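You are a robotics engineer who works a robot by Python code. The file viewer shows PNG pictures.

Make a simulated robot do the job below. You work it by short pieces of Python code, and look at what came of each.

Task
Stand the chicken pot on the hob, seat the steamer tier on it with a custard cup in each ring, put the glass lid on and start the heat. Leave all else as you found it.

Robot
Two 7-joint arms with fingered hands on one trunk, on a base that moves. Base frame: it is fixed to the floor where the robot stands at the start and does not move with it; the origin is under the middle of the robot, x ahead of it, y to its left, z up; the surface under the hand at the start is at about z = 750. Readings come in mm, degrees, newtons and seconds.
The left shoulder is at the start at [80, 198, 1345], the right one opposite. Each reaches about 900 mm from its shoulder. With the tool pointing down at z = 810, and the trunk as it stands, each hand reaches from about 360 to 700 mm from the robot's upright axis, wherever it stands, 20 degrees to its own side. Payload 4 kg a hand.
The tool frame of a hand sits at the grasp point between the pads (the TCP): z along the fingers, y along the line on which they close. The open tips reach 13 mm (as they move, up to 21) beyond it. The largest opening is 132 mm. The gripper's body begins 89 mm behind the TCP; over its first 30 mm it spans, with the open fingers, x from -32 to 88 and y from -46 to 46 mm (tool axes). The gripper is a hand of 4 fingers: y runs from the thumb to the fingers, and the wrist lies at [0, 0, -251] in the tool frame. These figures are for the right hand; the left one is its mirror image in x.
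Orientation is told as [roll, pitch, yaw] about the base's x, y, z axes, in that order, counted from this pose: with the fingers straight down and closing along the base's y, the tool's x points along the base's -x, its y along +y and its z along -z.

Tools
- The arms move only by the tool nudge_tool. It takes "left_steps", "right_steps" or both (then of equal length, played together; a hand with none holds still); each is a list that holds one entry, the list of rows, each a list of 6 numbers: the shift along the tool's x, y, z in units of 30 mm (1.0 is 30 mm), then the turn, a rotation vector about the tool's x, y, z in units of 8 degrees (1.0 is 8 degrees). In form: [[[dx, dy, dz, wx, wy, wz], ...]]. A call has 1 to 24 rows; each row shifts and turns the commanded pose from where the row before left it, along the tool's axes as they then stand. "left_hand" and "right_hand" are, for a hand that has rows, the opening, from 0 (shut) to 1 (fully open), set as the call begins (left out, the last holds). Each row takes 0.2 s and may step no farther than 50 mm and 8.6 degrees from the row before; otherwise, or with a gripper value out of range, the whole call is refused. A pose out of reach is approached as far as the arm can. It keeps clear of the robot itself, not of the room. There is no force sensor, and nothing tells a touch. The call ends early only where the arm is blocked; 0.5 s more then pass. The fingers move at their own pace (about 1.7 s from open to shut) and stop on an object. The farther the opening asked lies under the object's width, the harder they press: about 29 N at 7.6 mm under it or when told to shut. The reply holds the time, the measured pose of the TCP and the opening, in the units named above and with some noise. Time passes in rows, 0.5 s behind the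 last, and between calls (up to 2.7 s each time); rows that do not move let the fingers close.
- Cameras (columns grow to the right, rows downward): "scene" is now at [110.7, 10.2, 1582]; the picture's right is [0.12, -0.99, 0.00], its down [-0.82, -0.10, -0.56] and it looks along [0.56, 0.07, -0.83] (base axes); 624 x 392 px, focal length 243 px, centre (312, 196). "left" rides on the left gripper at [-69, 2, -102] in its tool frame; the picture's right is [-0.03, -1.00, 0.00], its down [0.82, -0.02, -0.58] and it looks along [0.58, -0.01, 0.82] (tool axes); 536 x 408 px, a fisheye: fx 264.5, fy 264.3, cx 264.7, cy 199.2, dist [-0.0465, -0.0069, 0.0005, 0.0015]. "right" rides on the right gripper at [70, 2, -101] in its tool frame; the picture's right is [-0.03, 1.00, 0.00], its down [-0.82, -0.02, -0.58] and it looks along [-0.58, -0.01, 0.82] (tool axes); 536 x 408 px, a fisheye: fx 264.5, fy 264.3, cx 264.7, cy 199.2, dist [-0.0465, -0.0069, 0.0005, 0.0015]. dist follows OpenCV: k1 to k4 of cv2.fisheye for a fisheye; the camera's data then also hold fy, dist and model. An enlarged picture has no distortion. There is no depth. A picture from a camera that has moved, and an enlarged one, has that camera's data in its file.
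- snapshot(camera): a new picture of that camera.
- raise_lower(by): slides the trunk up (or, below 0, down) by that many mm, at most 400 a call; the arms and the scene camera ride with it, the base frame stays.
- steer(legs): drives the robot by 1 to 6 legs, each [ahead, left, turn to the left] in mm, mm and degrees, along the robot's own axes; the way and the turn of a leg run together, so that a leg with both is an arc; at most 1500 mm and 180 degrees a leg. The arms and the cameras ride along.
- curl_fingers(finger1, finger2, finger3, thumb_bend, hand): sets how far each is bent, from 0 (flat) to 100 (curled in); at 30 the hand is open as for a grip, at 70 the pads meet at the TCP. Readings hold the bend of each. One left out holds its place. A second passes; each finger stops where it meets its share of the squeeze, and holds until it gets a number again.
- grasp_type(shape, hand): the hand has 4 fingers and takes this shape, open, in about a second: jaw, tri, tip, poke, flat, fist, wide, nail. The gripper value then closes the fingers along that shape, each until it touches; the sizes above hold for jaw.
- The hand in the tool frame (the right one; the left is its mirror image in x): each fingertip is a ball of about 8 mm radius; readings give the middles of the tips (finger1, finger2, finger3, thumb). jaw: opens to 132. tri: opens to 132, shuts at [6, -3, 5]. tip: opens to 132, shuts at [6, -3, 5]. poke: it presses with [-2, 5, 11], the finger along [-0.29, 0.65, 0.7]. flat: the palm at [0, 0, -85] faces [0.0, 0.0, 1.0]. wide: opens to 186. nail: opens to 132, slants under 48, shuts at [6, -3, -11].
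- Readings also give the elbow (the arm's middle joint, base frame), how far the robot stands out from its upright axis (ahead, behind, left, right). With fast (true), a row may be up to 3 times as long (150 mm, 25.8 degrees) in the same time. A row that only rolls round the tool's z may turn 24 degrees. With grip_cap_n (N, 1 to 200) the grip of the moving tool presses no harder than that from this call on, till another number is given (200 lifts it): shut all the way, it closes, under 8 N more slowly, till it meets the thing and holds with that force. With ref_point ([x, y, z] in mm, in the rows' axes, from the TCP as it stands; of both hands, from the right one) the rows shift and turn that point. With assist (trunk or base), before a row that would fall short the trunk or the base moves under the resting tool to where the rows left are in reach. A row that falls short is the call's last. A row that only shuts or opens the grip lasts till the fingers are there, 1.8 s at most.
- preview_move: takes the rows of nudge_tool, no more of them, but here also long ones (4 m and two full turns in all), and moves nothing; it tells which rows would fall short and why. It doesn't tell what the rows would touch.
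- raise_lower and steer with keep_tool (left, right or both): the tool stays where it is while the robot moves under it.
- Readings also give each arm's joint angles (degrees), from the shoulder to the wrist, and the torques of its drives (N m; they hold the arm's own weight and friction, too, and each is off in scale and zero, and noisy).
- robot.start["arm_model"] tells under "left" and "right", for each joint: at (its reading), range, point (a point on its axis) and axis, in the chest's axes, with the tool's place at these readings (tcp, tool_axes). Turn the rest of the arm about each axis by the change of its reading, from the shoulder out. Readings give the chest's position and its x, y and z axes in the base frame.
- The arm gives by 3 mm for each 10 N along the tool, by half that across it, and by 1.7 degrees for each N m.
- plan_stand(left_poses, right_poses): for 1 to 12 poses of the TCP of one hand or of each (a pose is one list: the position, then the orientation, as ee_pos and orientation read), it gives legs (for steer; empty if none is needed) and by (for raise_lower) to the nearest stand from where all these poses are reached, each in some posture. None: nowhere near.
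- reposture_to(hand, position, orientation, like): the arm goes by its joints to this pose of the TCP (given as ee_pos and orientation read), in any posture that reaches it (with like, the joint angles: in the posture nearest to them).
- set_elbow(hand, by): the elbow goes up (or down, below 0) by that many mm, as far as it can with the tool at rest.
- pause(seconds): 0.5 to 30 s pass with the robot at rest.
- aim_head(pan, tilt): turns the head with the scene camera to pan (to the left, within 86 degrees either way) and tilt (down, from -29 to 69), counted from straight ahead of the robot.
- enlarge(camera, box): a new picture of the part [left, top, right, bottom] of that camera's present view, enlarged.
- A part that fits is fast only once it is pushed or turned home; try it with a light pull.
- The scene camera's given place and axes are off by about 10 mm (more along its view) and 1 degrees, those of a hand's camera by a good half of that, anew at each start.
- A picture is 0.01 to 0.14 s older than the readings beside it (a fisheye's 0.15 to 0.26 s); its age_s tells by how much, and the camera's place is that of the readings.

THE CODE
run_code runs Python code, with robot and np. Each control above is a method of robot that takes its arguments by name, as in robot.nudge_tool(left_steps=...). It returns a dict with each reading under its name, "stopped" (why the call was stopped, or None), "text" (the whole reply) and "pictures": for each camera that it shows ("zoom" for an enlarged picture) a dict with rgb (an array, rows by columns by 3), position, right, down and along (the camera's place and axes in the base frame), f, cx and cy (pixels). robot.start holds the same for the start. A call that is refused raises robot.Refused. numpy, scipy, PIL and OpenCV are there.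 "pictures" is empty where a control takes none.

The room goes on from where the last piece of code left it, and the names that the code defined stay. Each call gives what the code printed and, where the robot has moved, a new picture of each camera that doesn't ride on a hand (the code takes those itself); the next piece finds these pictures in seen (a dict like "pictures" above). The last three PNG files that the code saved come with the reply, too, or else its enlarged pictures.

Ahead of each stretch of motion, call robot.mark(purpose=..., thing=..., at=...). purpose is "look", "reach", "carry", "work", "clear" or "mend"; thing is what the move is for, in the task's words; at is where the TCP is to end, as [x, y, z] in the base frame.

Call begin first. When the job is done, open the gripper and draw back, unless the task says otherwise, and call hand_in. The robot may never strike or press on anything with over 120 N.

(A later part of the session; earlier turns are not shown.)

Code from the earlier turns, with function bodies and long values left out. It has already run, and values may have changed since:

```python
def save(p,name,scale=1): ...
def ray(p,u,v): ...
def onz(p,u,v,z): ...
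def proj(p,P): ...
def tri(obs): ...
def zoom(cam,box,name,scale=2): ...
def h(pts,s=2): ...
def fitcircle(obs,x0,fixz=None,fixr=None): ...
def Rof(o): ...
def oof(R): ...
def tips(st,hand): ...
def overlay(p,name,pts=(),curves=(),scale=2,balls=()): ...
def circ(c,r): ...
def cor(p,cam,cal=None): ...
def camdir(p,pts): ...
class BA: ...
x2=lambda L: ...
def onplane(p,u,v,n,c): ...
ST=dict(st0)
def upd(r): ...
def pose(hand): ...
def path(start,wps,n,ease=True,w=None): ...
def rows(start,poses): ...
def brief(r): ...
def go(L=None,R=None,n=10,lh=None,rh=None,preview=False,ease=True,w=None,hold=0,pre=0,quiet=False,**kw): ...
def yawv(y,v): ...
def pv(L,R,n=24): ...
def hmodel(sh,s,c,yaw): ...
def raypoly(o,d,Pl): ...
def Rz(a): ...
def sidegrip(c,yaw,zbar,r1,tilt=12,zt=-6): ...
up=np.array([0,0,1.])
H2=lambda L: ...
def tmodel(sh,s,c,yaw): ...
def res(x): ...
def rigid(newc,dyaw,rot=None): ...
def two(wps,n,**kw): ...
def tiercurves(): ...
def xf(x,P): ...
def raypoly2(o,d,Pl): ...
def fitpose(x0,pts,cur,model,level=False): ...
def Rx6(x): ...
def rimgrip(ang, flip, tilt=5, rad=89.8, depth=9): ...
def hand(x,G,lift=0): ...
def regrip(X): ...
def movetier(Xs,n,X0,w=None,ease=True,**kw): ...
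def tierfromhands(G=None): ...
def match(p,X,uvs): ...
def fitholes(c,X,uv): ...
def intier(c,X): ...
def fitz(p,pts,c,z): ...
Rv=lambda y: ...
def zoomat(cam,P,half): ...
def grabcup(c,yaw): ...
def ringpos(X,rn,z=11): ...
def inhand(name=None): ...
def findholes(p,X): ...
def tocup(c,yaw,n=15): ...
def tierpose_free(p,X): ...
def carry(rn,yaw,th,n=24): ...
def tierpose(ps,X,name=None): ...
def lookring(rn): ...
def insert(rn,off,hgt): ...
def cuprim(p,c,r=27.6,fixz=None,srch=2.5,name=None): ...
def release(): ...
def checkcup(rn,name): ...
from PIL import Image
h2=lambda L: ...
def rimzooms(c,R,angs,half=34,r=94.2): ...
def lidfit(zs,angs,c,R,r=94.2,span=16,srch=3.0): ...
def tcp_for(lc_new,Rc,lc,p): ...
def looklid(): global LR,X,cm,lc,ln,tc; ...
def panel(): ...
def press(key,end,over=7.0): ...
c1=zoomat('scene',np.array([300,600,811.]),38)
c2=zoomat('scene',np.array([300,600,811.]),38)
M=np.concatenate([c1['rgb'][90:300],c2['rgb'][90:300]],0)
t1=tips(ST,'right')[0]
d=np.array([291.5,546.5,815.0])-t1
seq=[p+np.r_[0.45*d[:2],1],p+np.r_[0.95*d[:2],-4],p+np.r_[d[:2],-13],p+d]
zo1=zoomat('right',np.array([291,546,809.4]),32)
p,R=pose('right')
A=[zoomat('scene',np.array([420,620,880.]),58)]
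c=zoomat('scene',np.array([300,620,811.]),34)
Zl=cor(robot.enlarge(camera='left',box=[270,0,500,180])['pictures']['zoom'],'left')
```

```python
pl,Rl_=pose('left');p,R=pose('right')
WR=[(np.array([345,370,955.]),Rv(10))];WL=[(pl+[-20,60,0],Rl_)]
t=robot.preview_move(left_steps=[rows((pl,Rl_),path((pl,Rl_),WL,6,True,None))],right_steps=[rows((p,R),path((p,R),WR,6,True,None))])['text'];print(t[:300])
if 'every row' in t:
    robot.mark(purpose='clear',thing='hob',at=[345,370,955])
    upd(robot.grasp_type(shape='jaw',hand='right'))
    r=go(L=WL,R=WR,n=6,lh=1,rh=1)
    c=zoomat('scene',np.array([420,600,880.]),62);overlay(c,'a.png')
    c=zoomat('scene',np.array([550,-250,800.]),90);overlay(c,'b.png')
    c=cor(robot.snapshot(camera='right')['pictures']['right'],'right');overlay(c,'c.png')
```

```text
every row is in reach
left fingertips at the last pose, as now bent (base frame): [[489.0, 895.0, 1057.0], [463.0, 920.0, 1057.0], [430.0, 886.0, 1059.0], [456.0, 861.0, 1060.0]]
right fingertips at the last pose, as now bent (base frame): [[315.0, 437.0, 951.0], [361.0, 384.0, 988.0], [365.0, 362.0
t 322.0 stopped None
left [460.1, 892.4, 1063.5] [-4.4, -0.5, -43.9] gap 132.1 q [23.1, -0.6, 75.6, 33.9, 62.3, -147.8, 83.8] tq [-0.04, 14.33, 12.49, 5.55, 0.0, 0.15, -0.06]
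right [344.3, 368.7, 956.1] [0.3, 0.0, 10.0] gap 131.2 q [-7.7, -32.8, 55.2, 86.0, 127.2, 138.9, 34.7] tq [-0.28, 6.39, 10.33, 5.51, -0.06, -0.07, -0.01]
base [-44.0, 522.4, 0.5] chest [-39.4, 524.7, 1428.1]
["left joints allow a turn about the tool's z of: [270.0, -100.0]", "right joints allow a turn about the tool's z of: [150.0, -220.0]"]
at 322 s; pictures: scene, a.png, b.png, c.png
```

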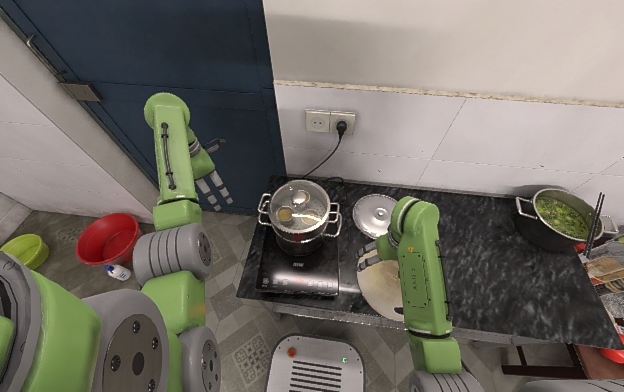

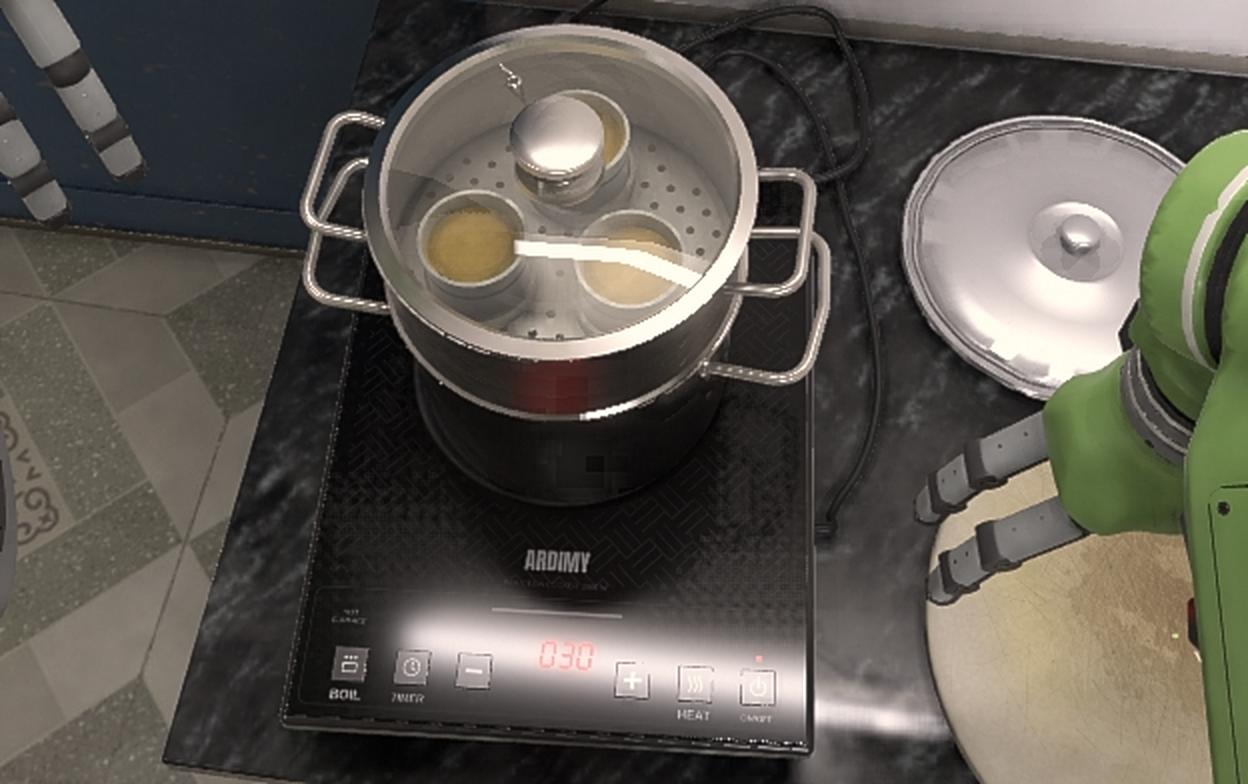

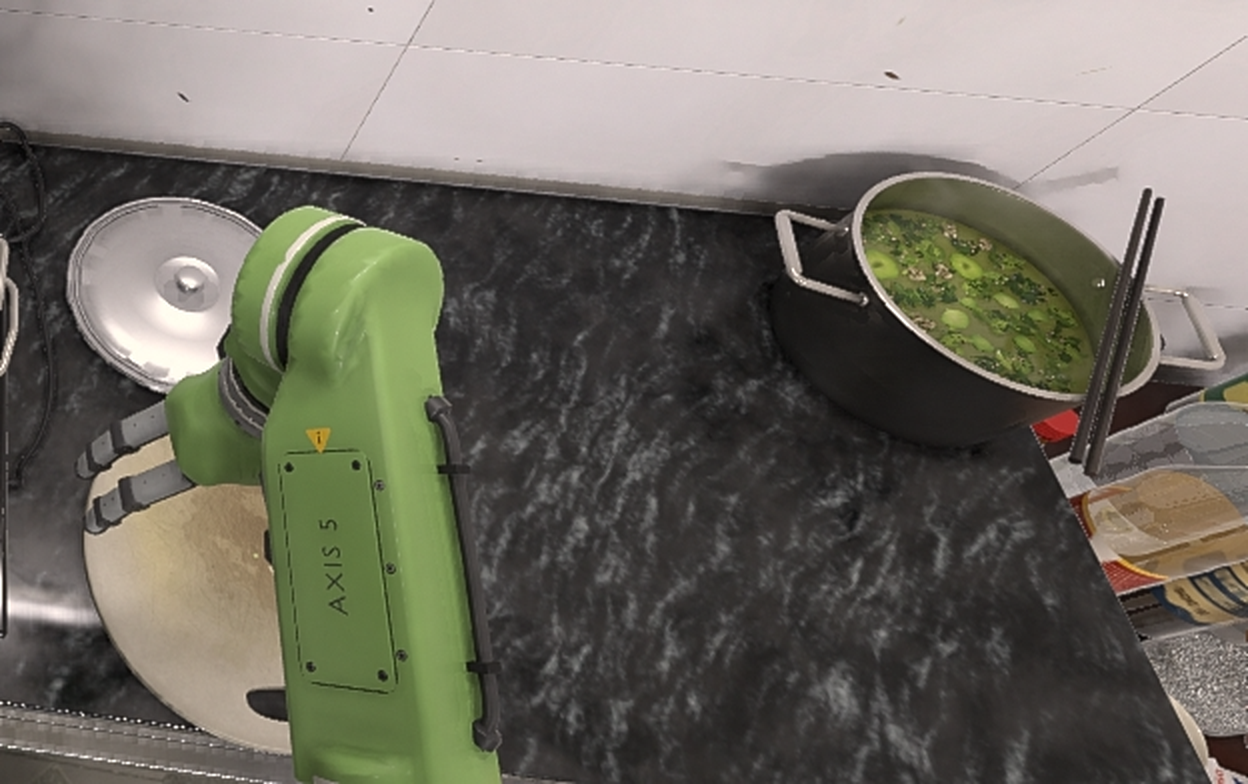

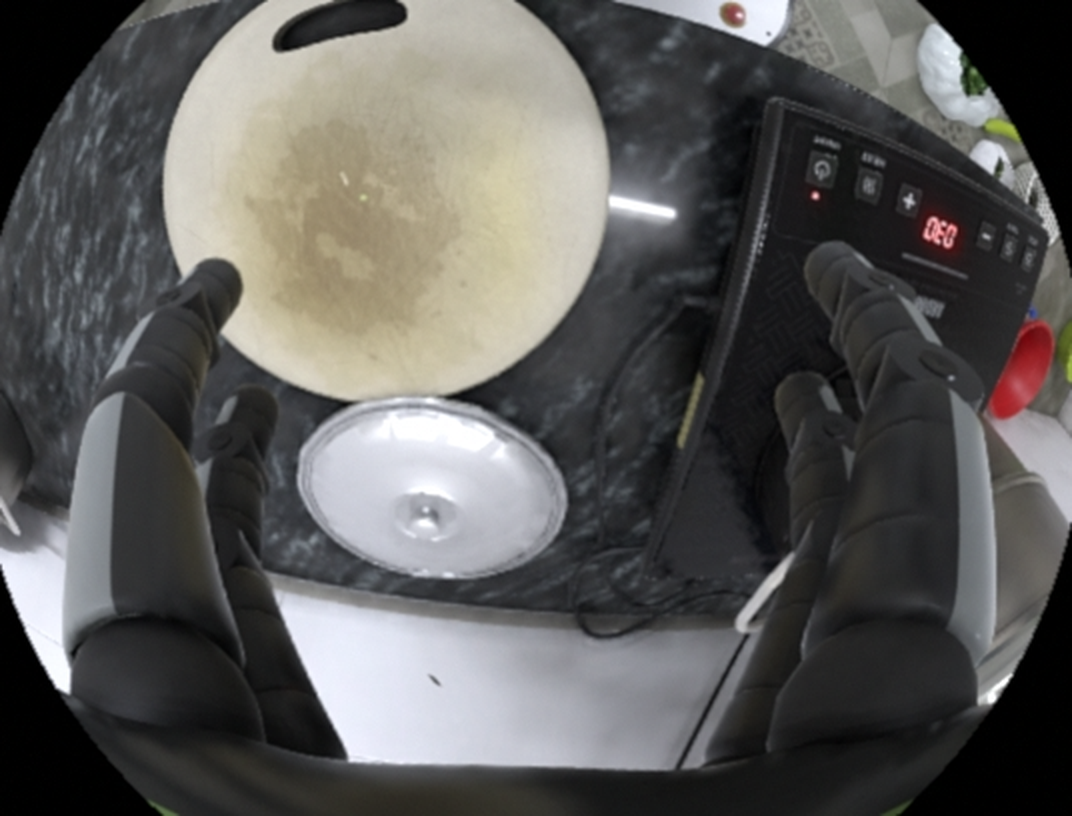

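```python
z=robot.enlarge(camera='right',box=[325,180,370,230])['pictures']['zoom'];save(z,'a.png',2)
Zs=zoomat('scene',np.array([466,637,1000.]),40)
overlay(Zs,'b.png',curves=[circ(np.array([467.5,637,1013.]),94.8)])
z=robot.enlarge(camera='right',box=[390,60,530,170])['pictures']['zoom'];save(z,'c.png',2)
```

```text
at 322 s; pictures: a.png, b.png, c.png
```

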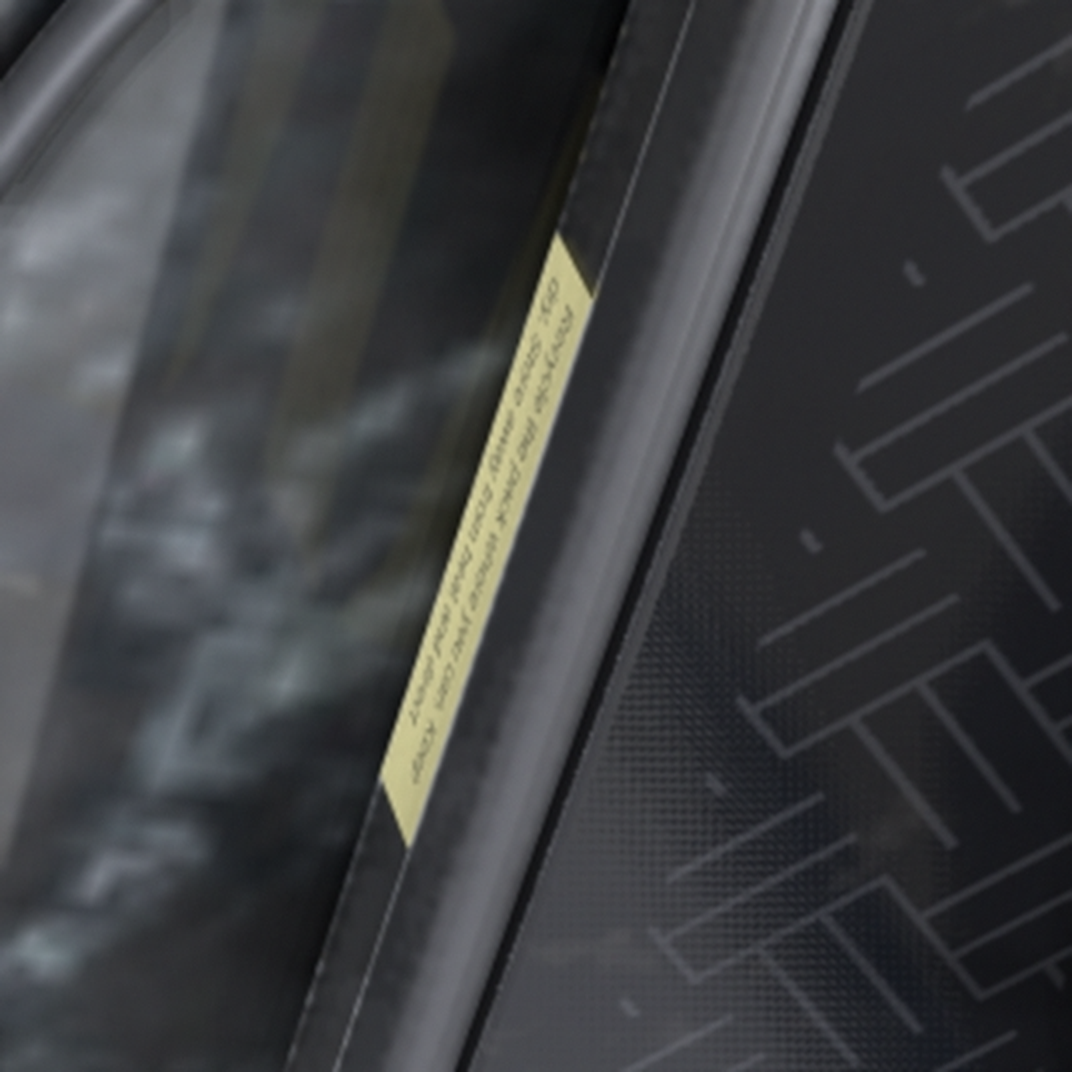

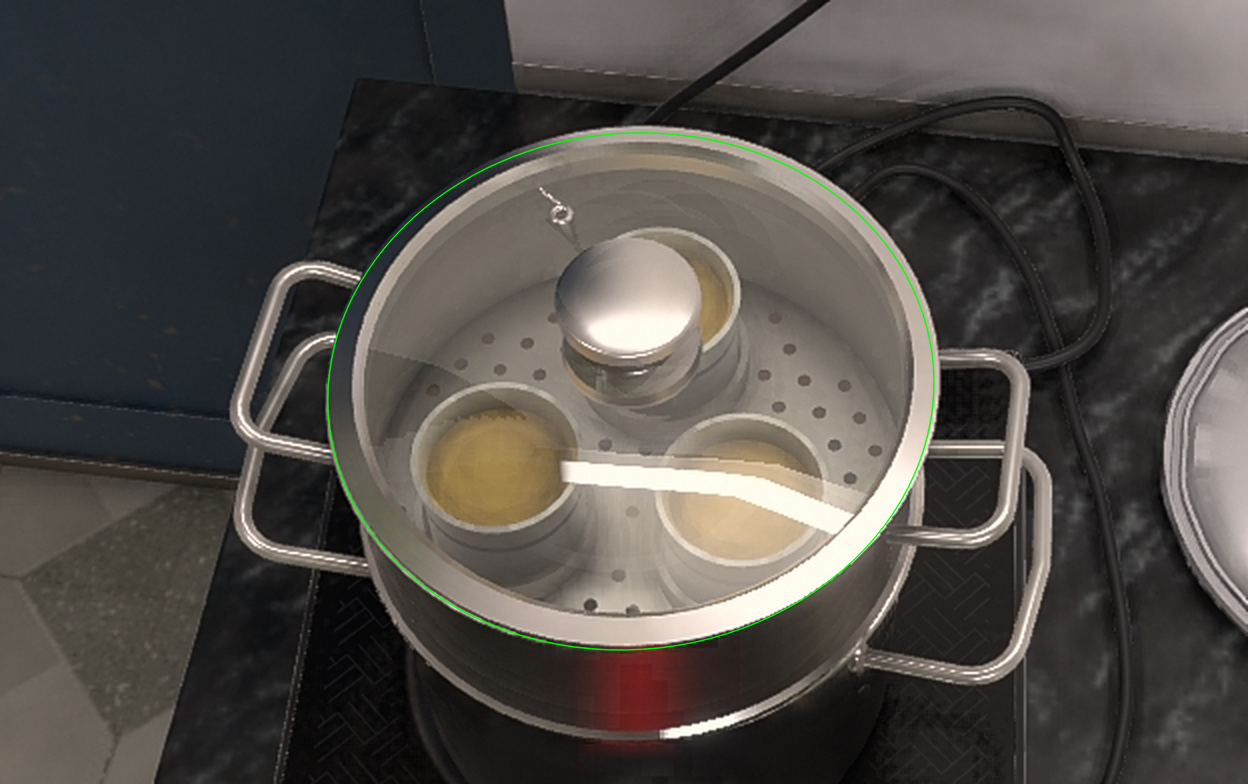

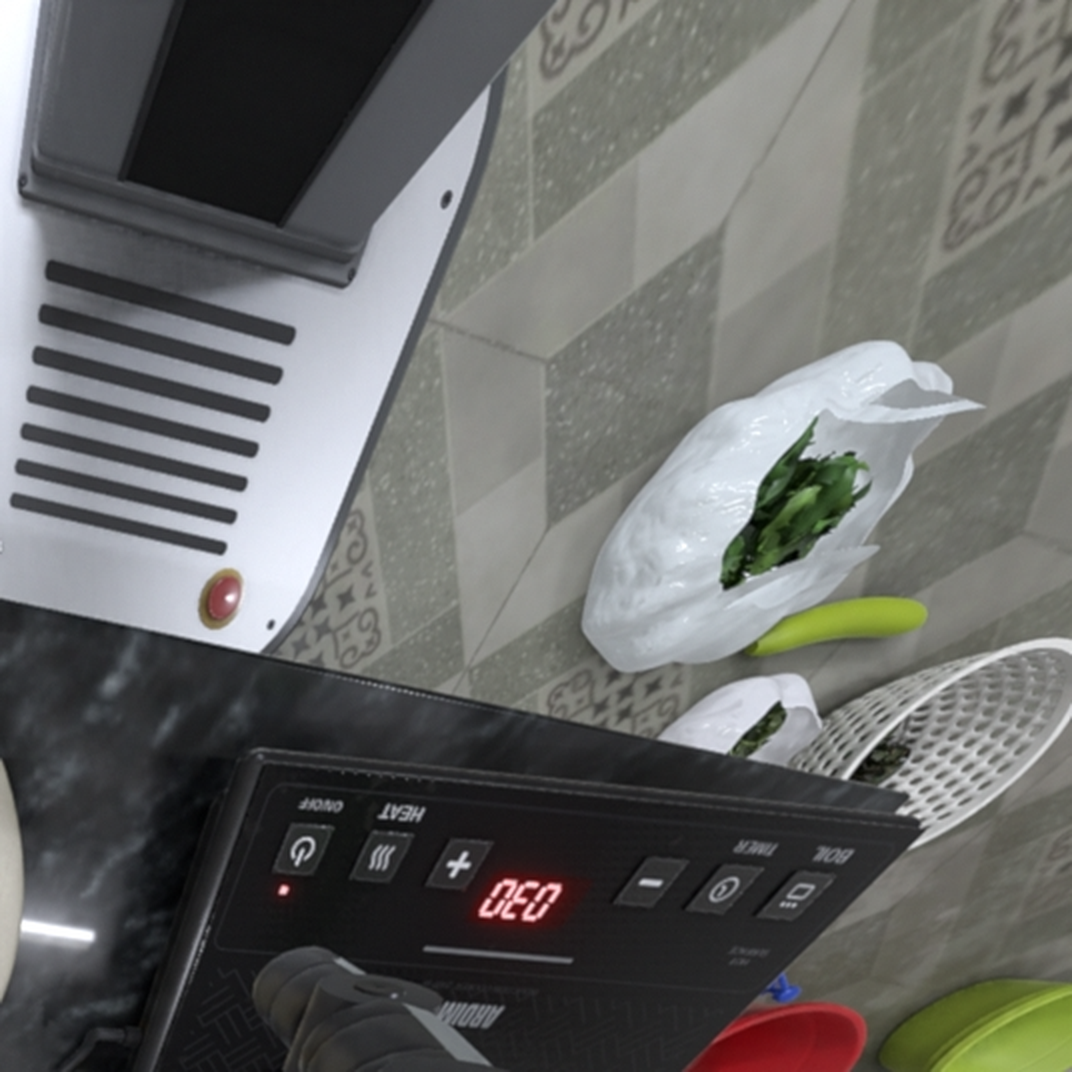

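Request:
hand_in()

```text
Handed in.
```

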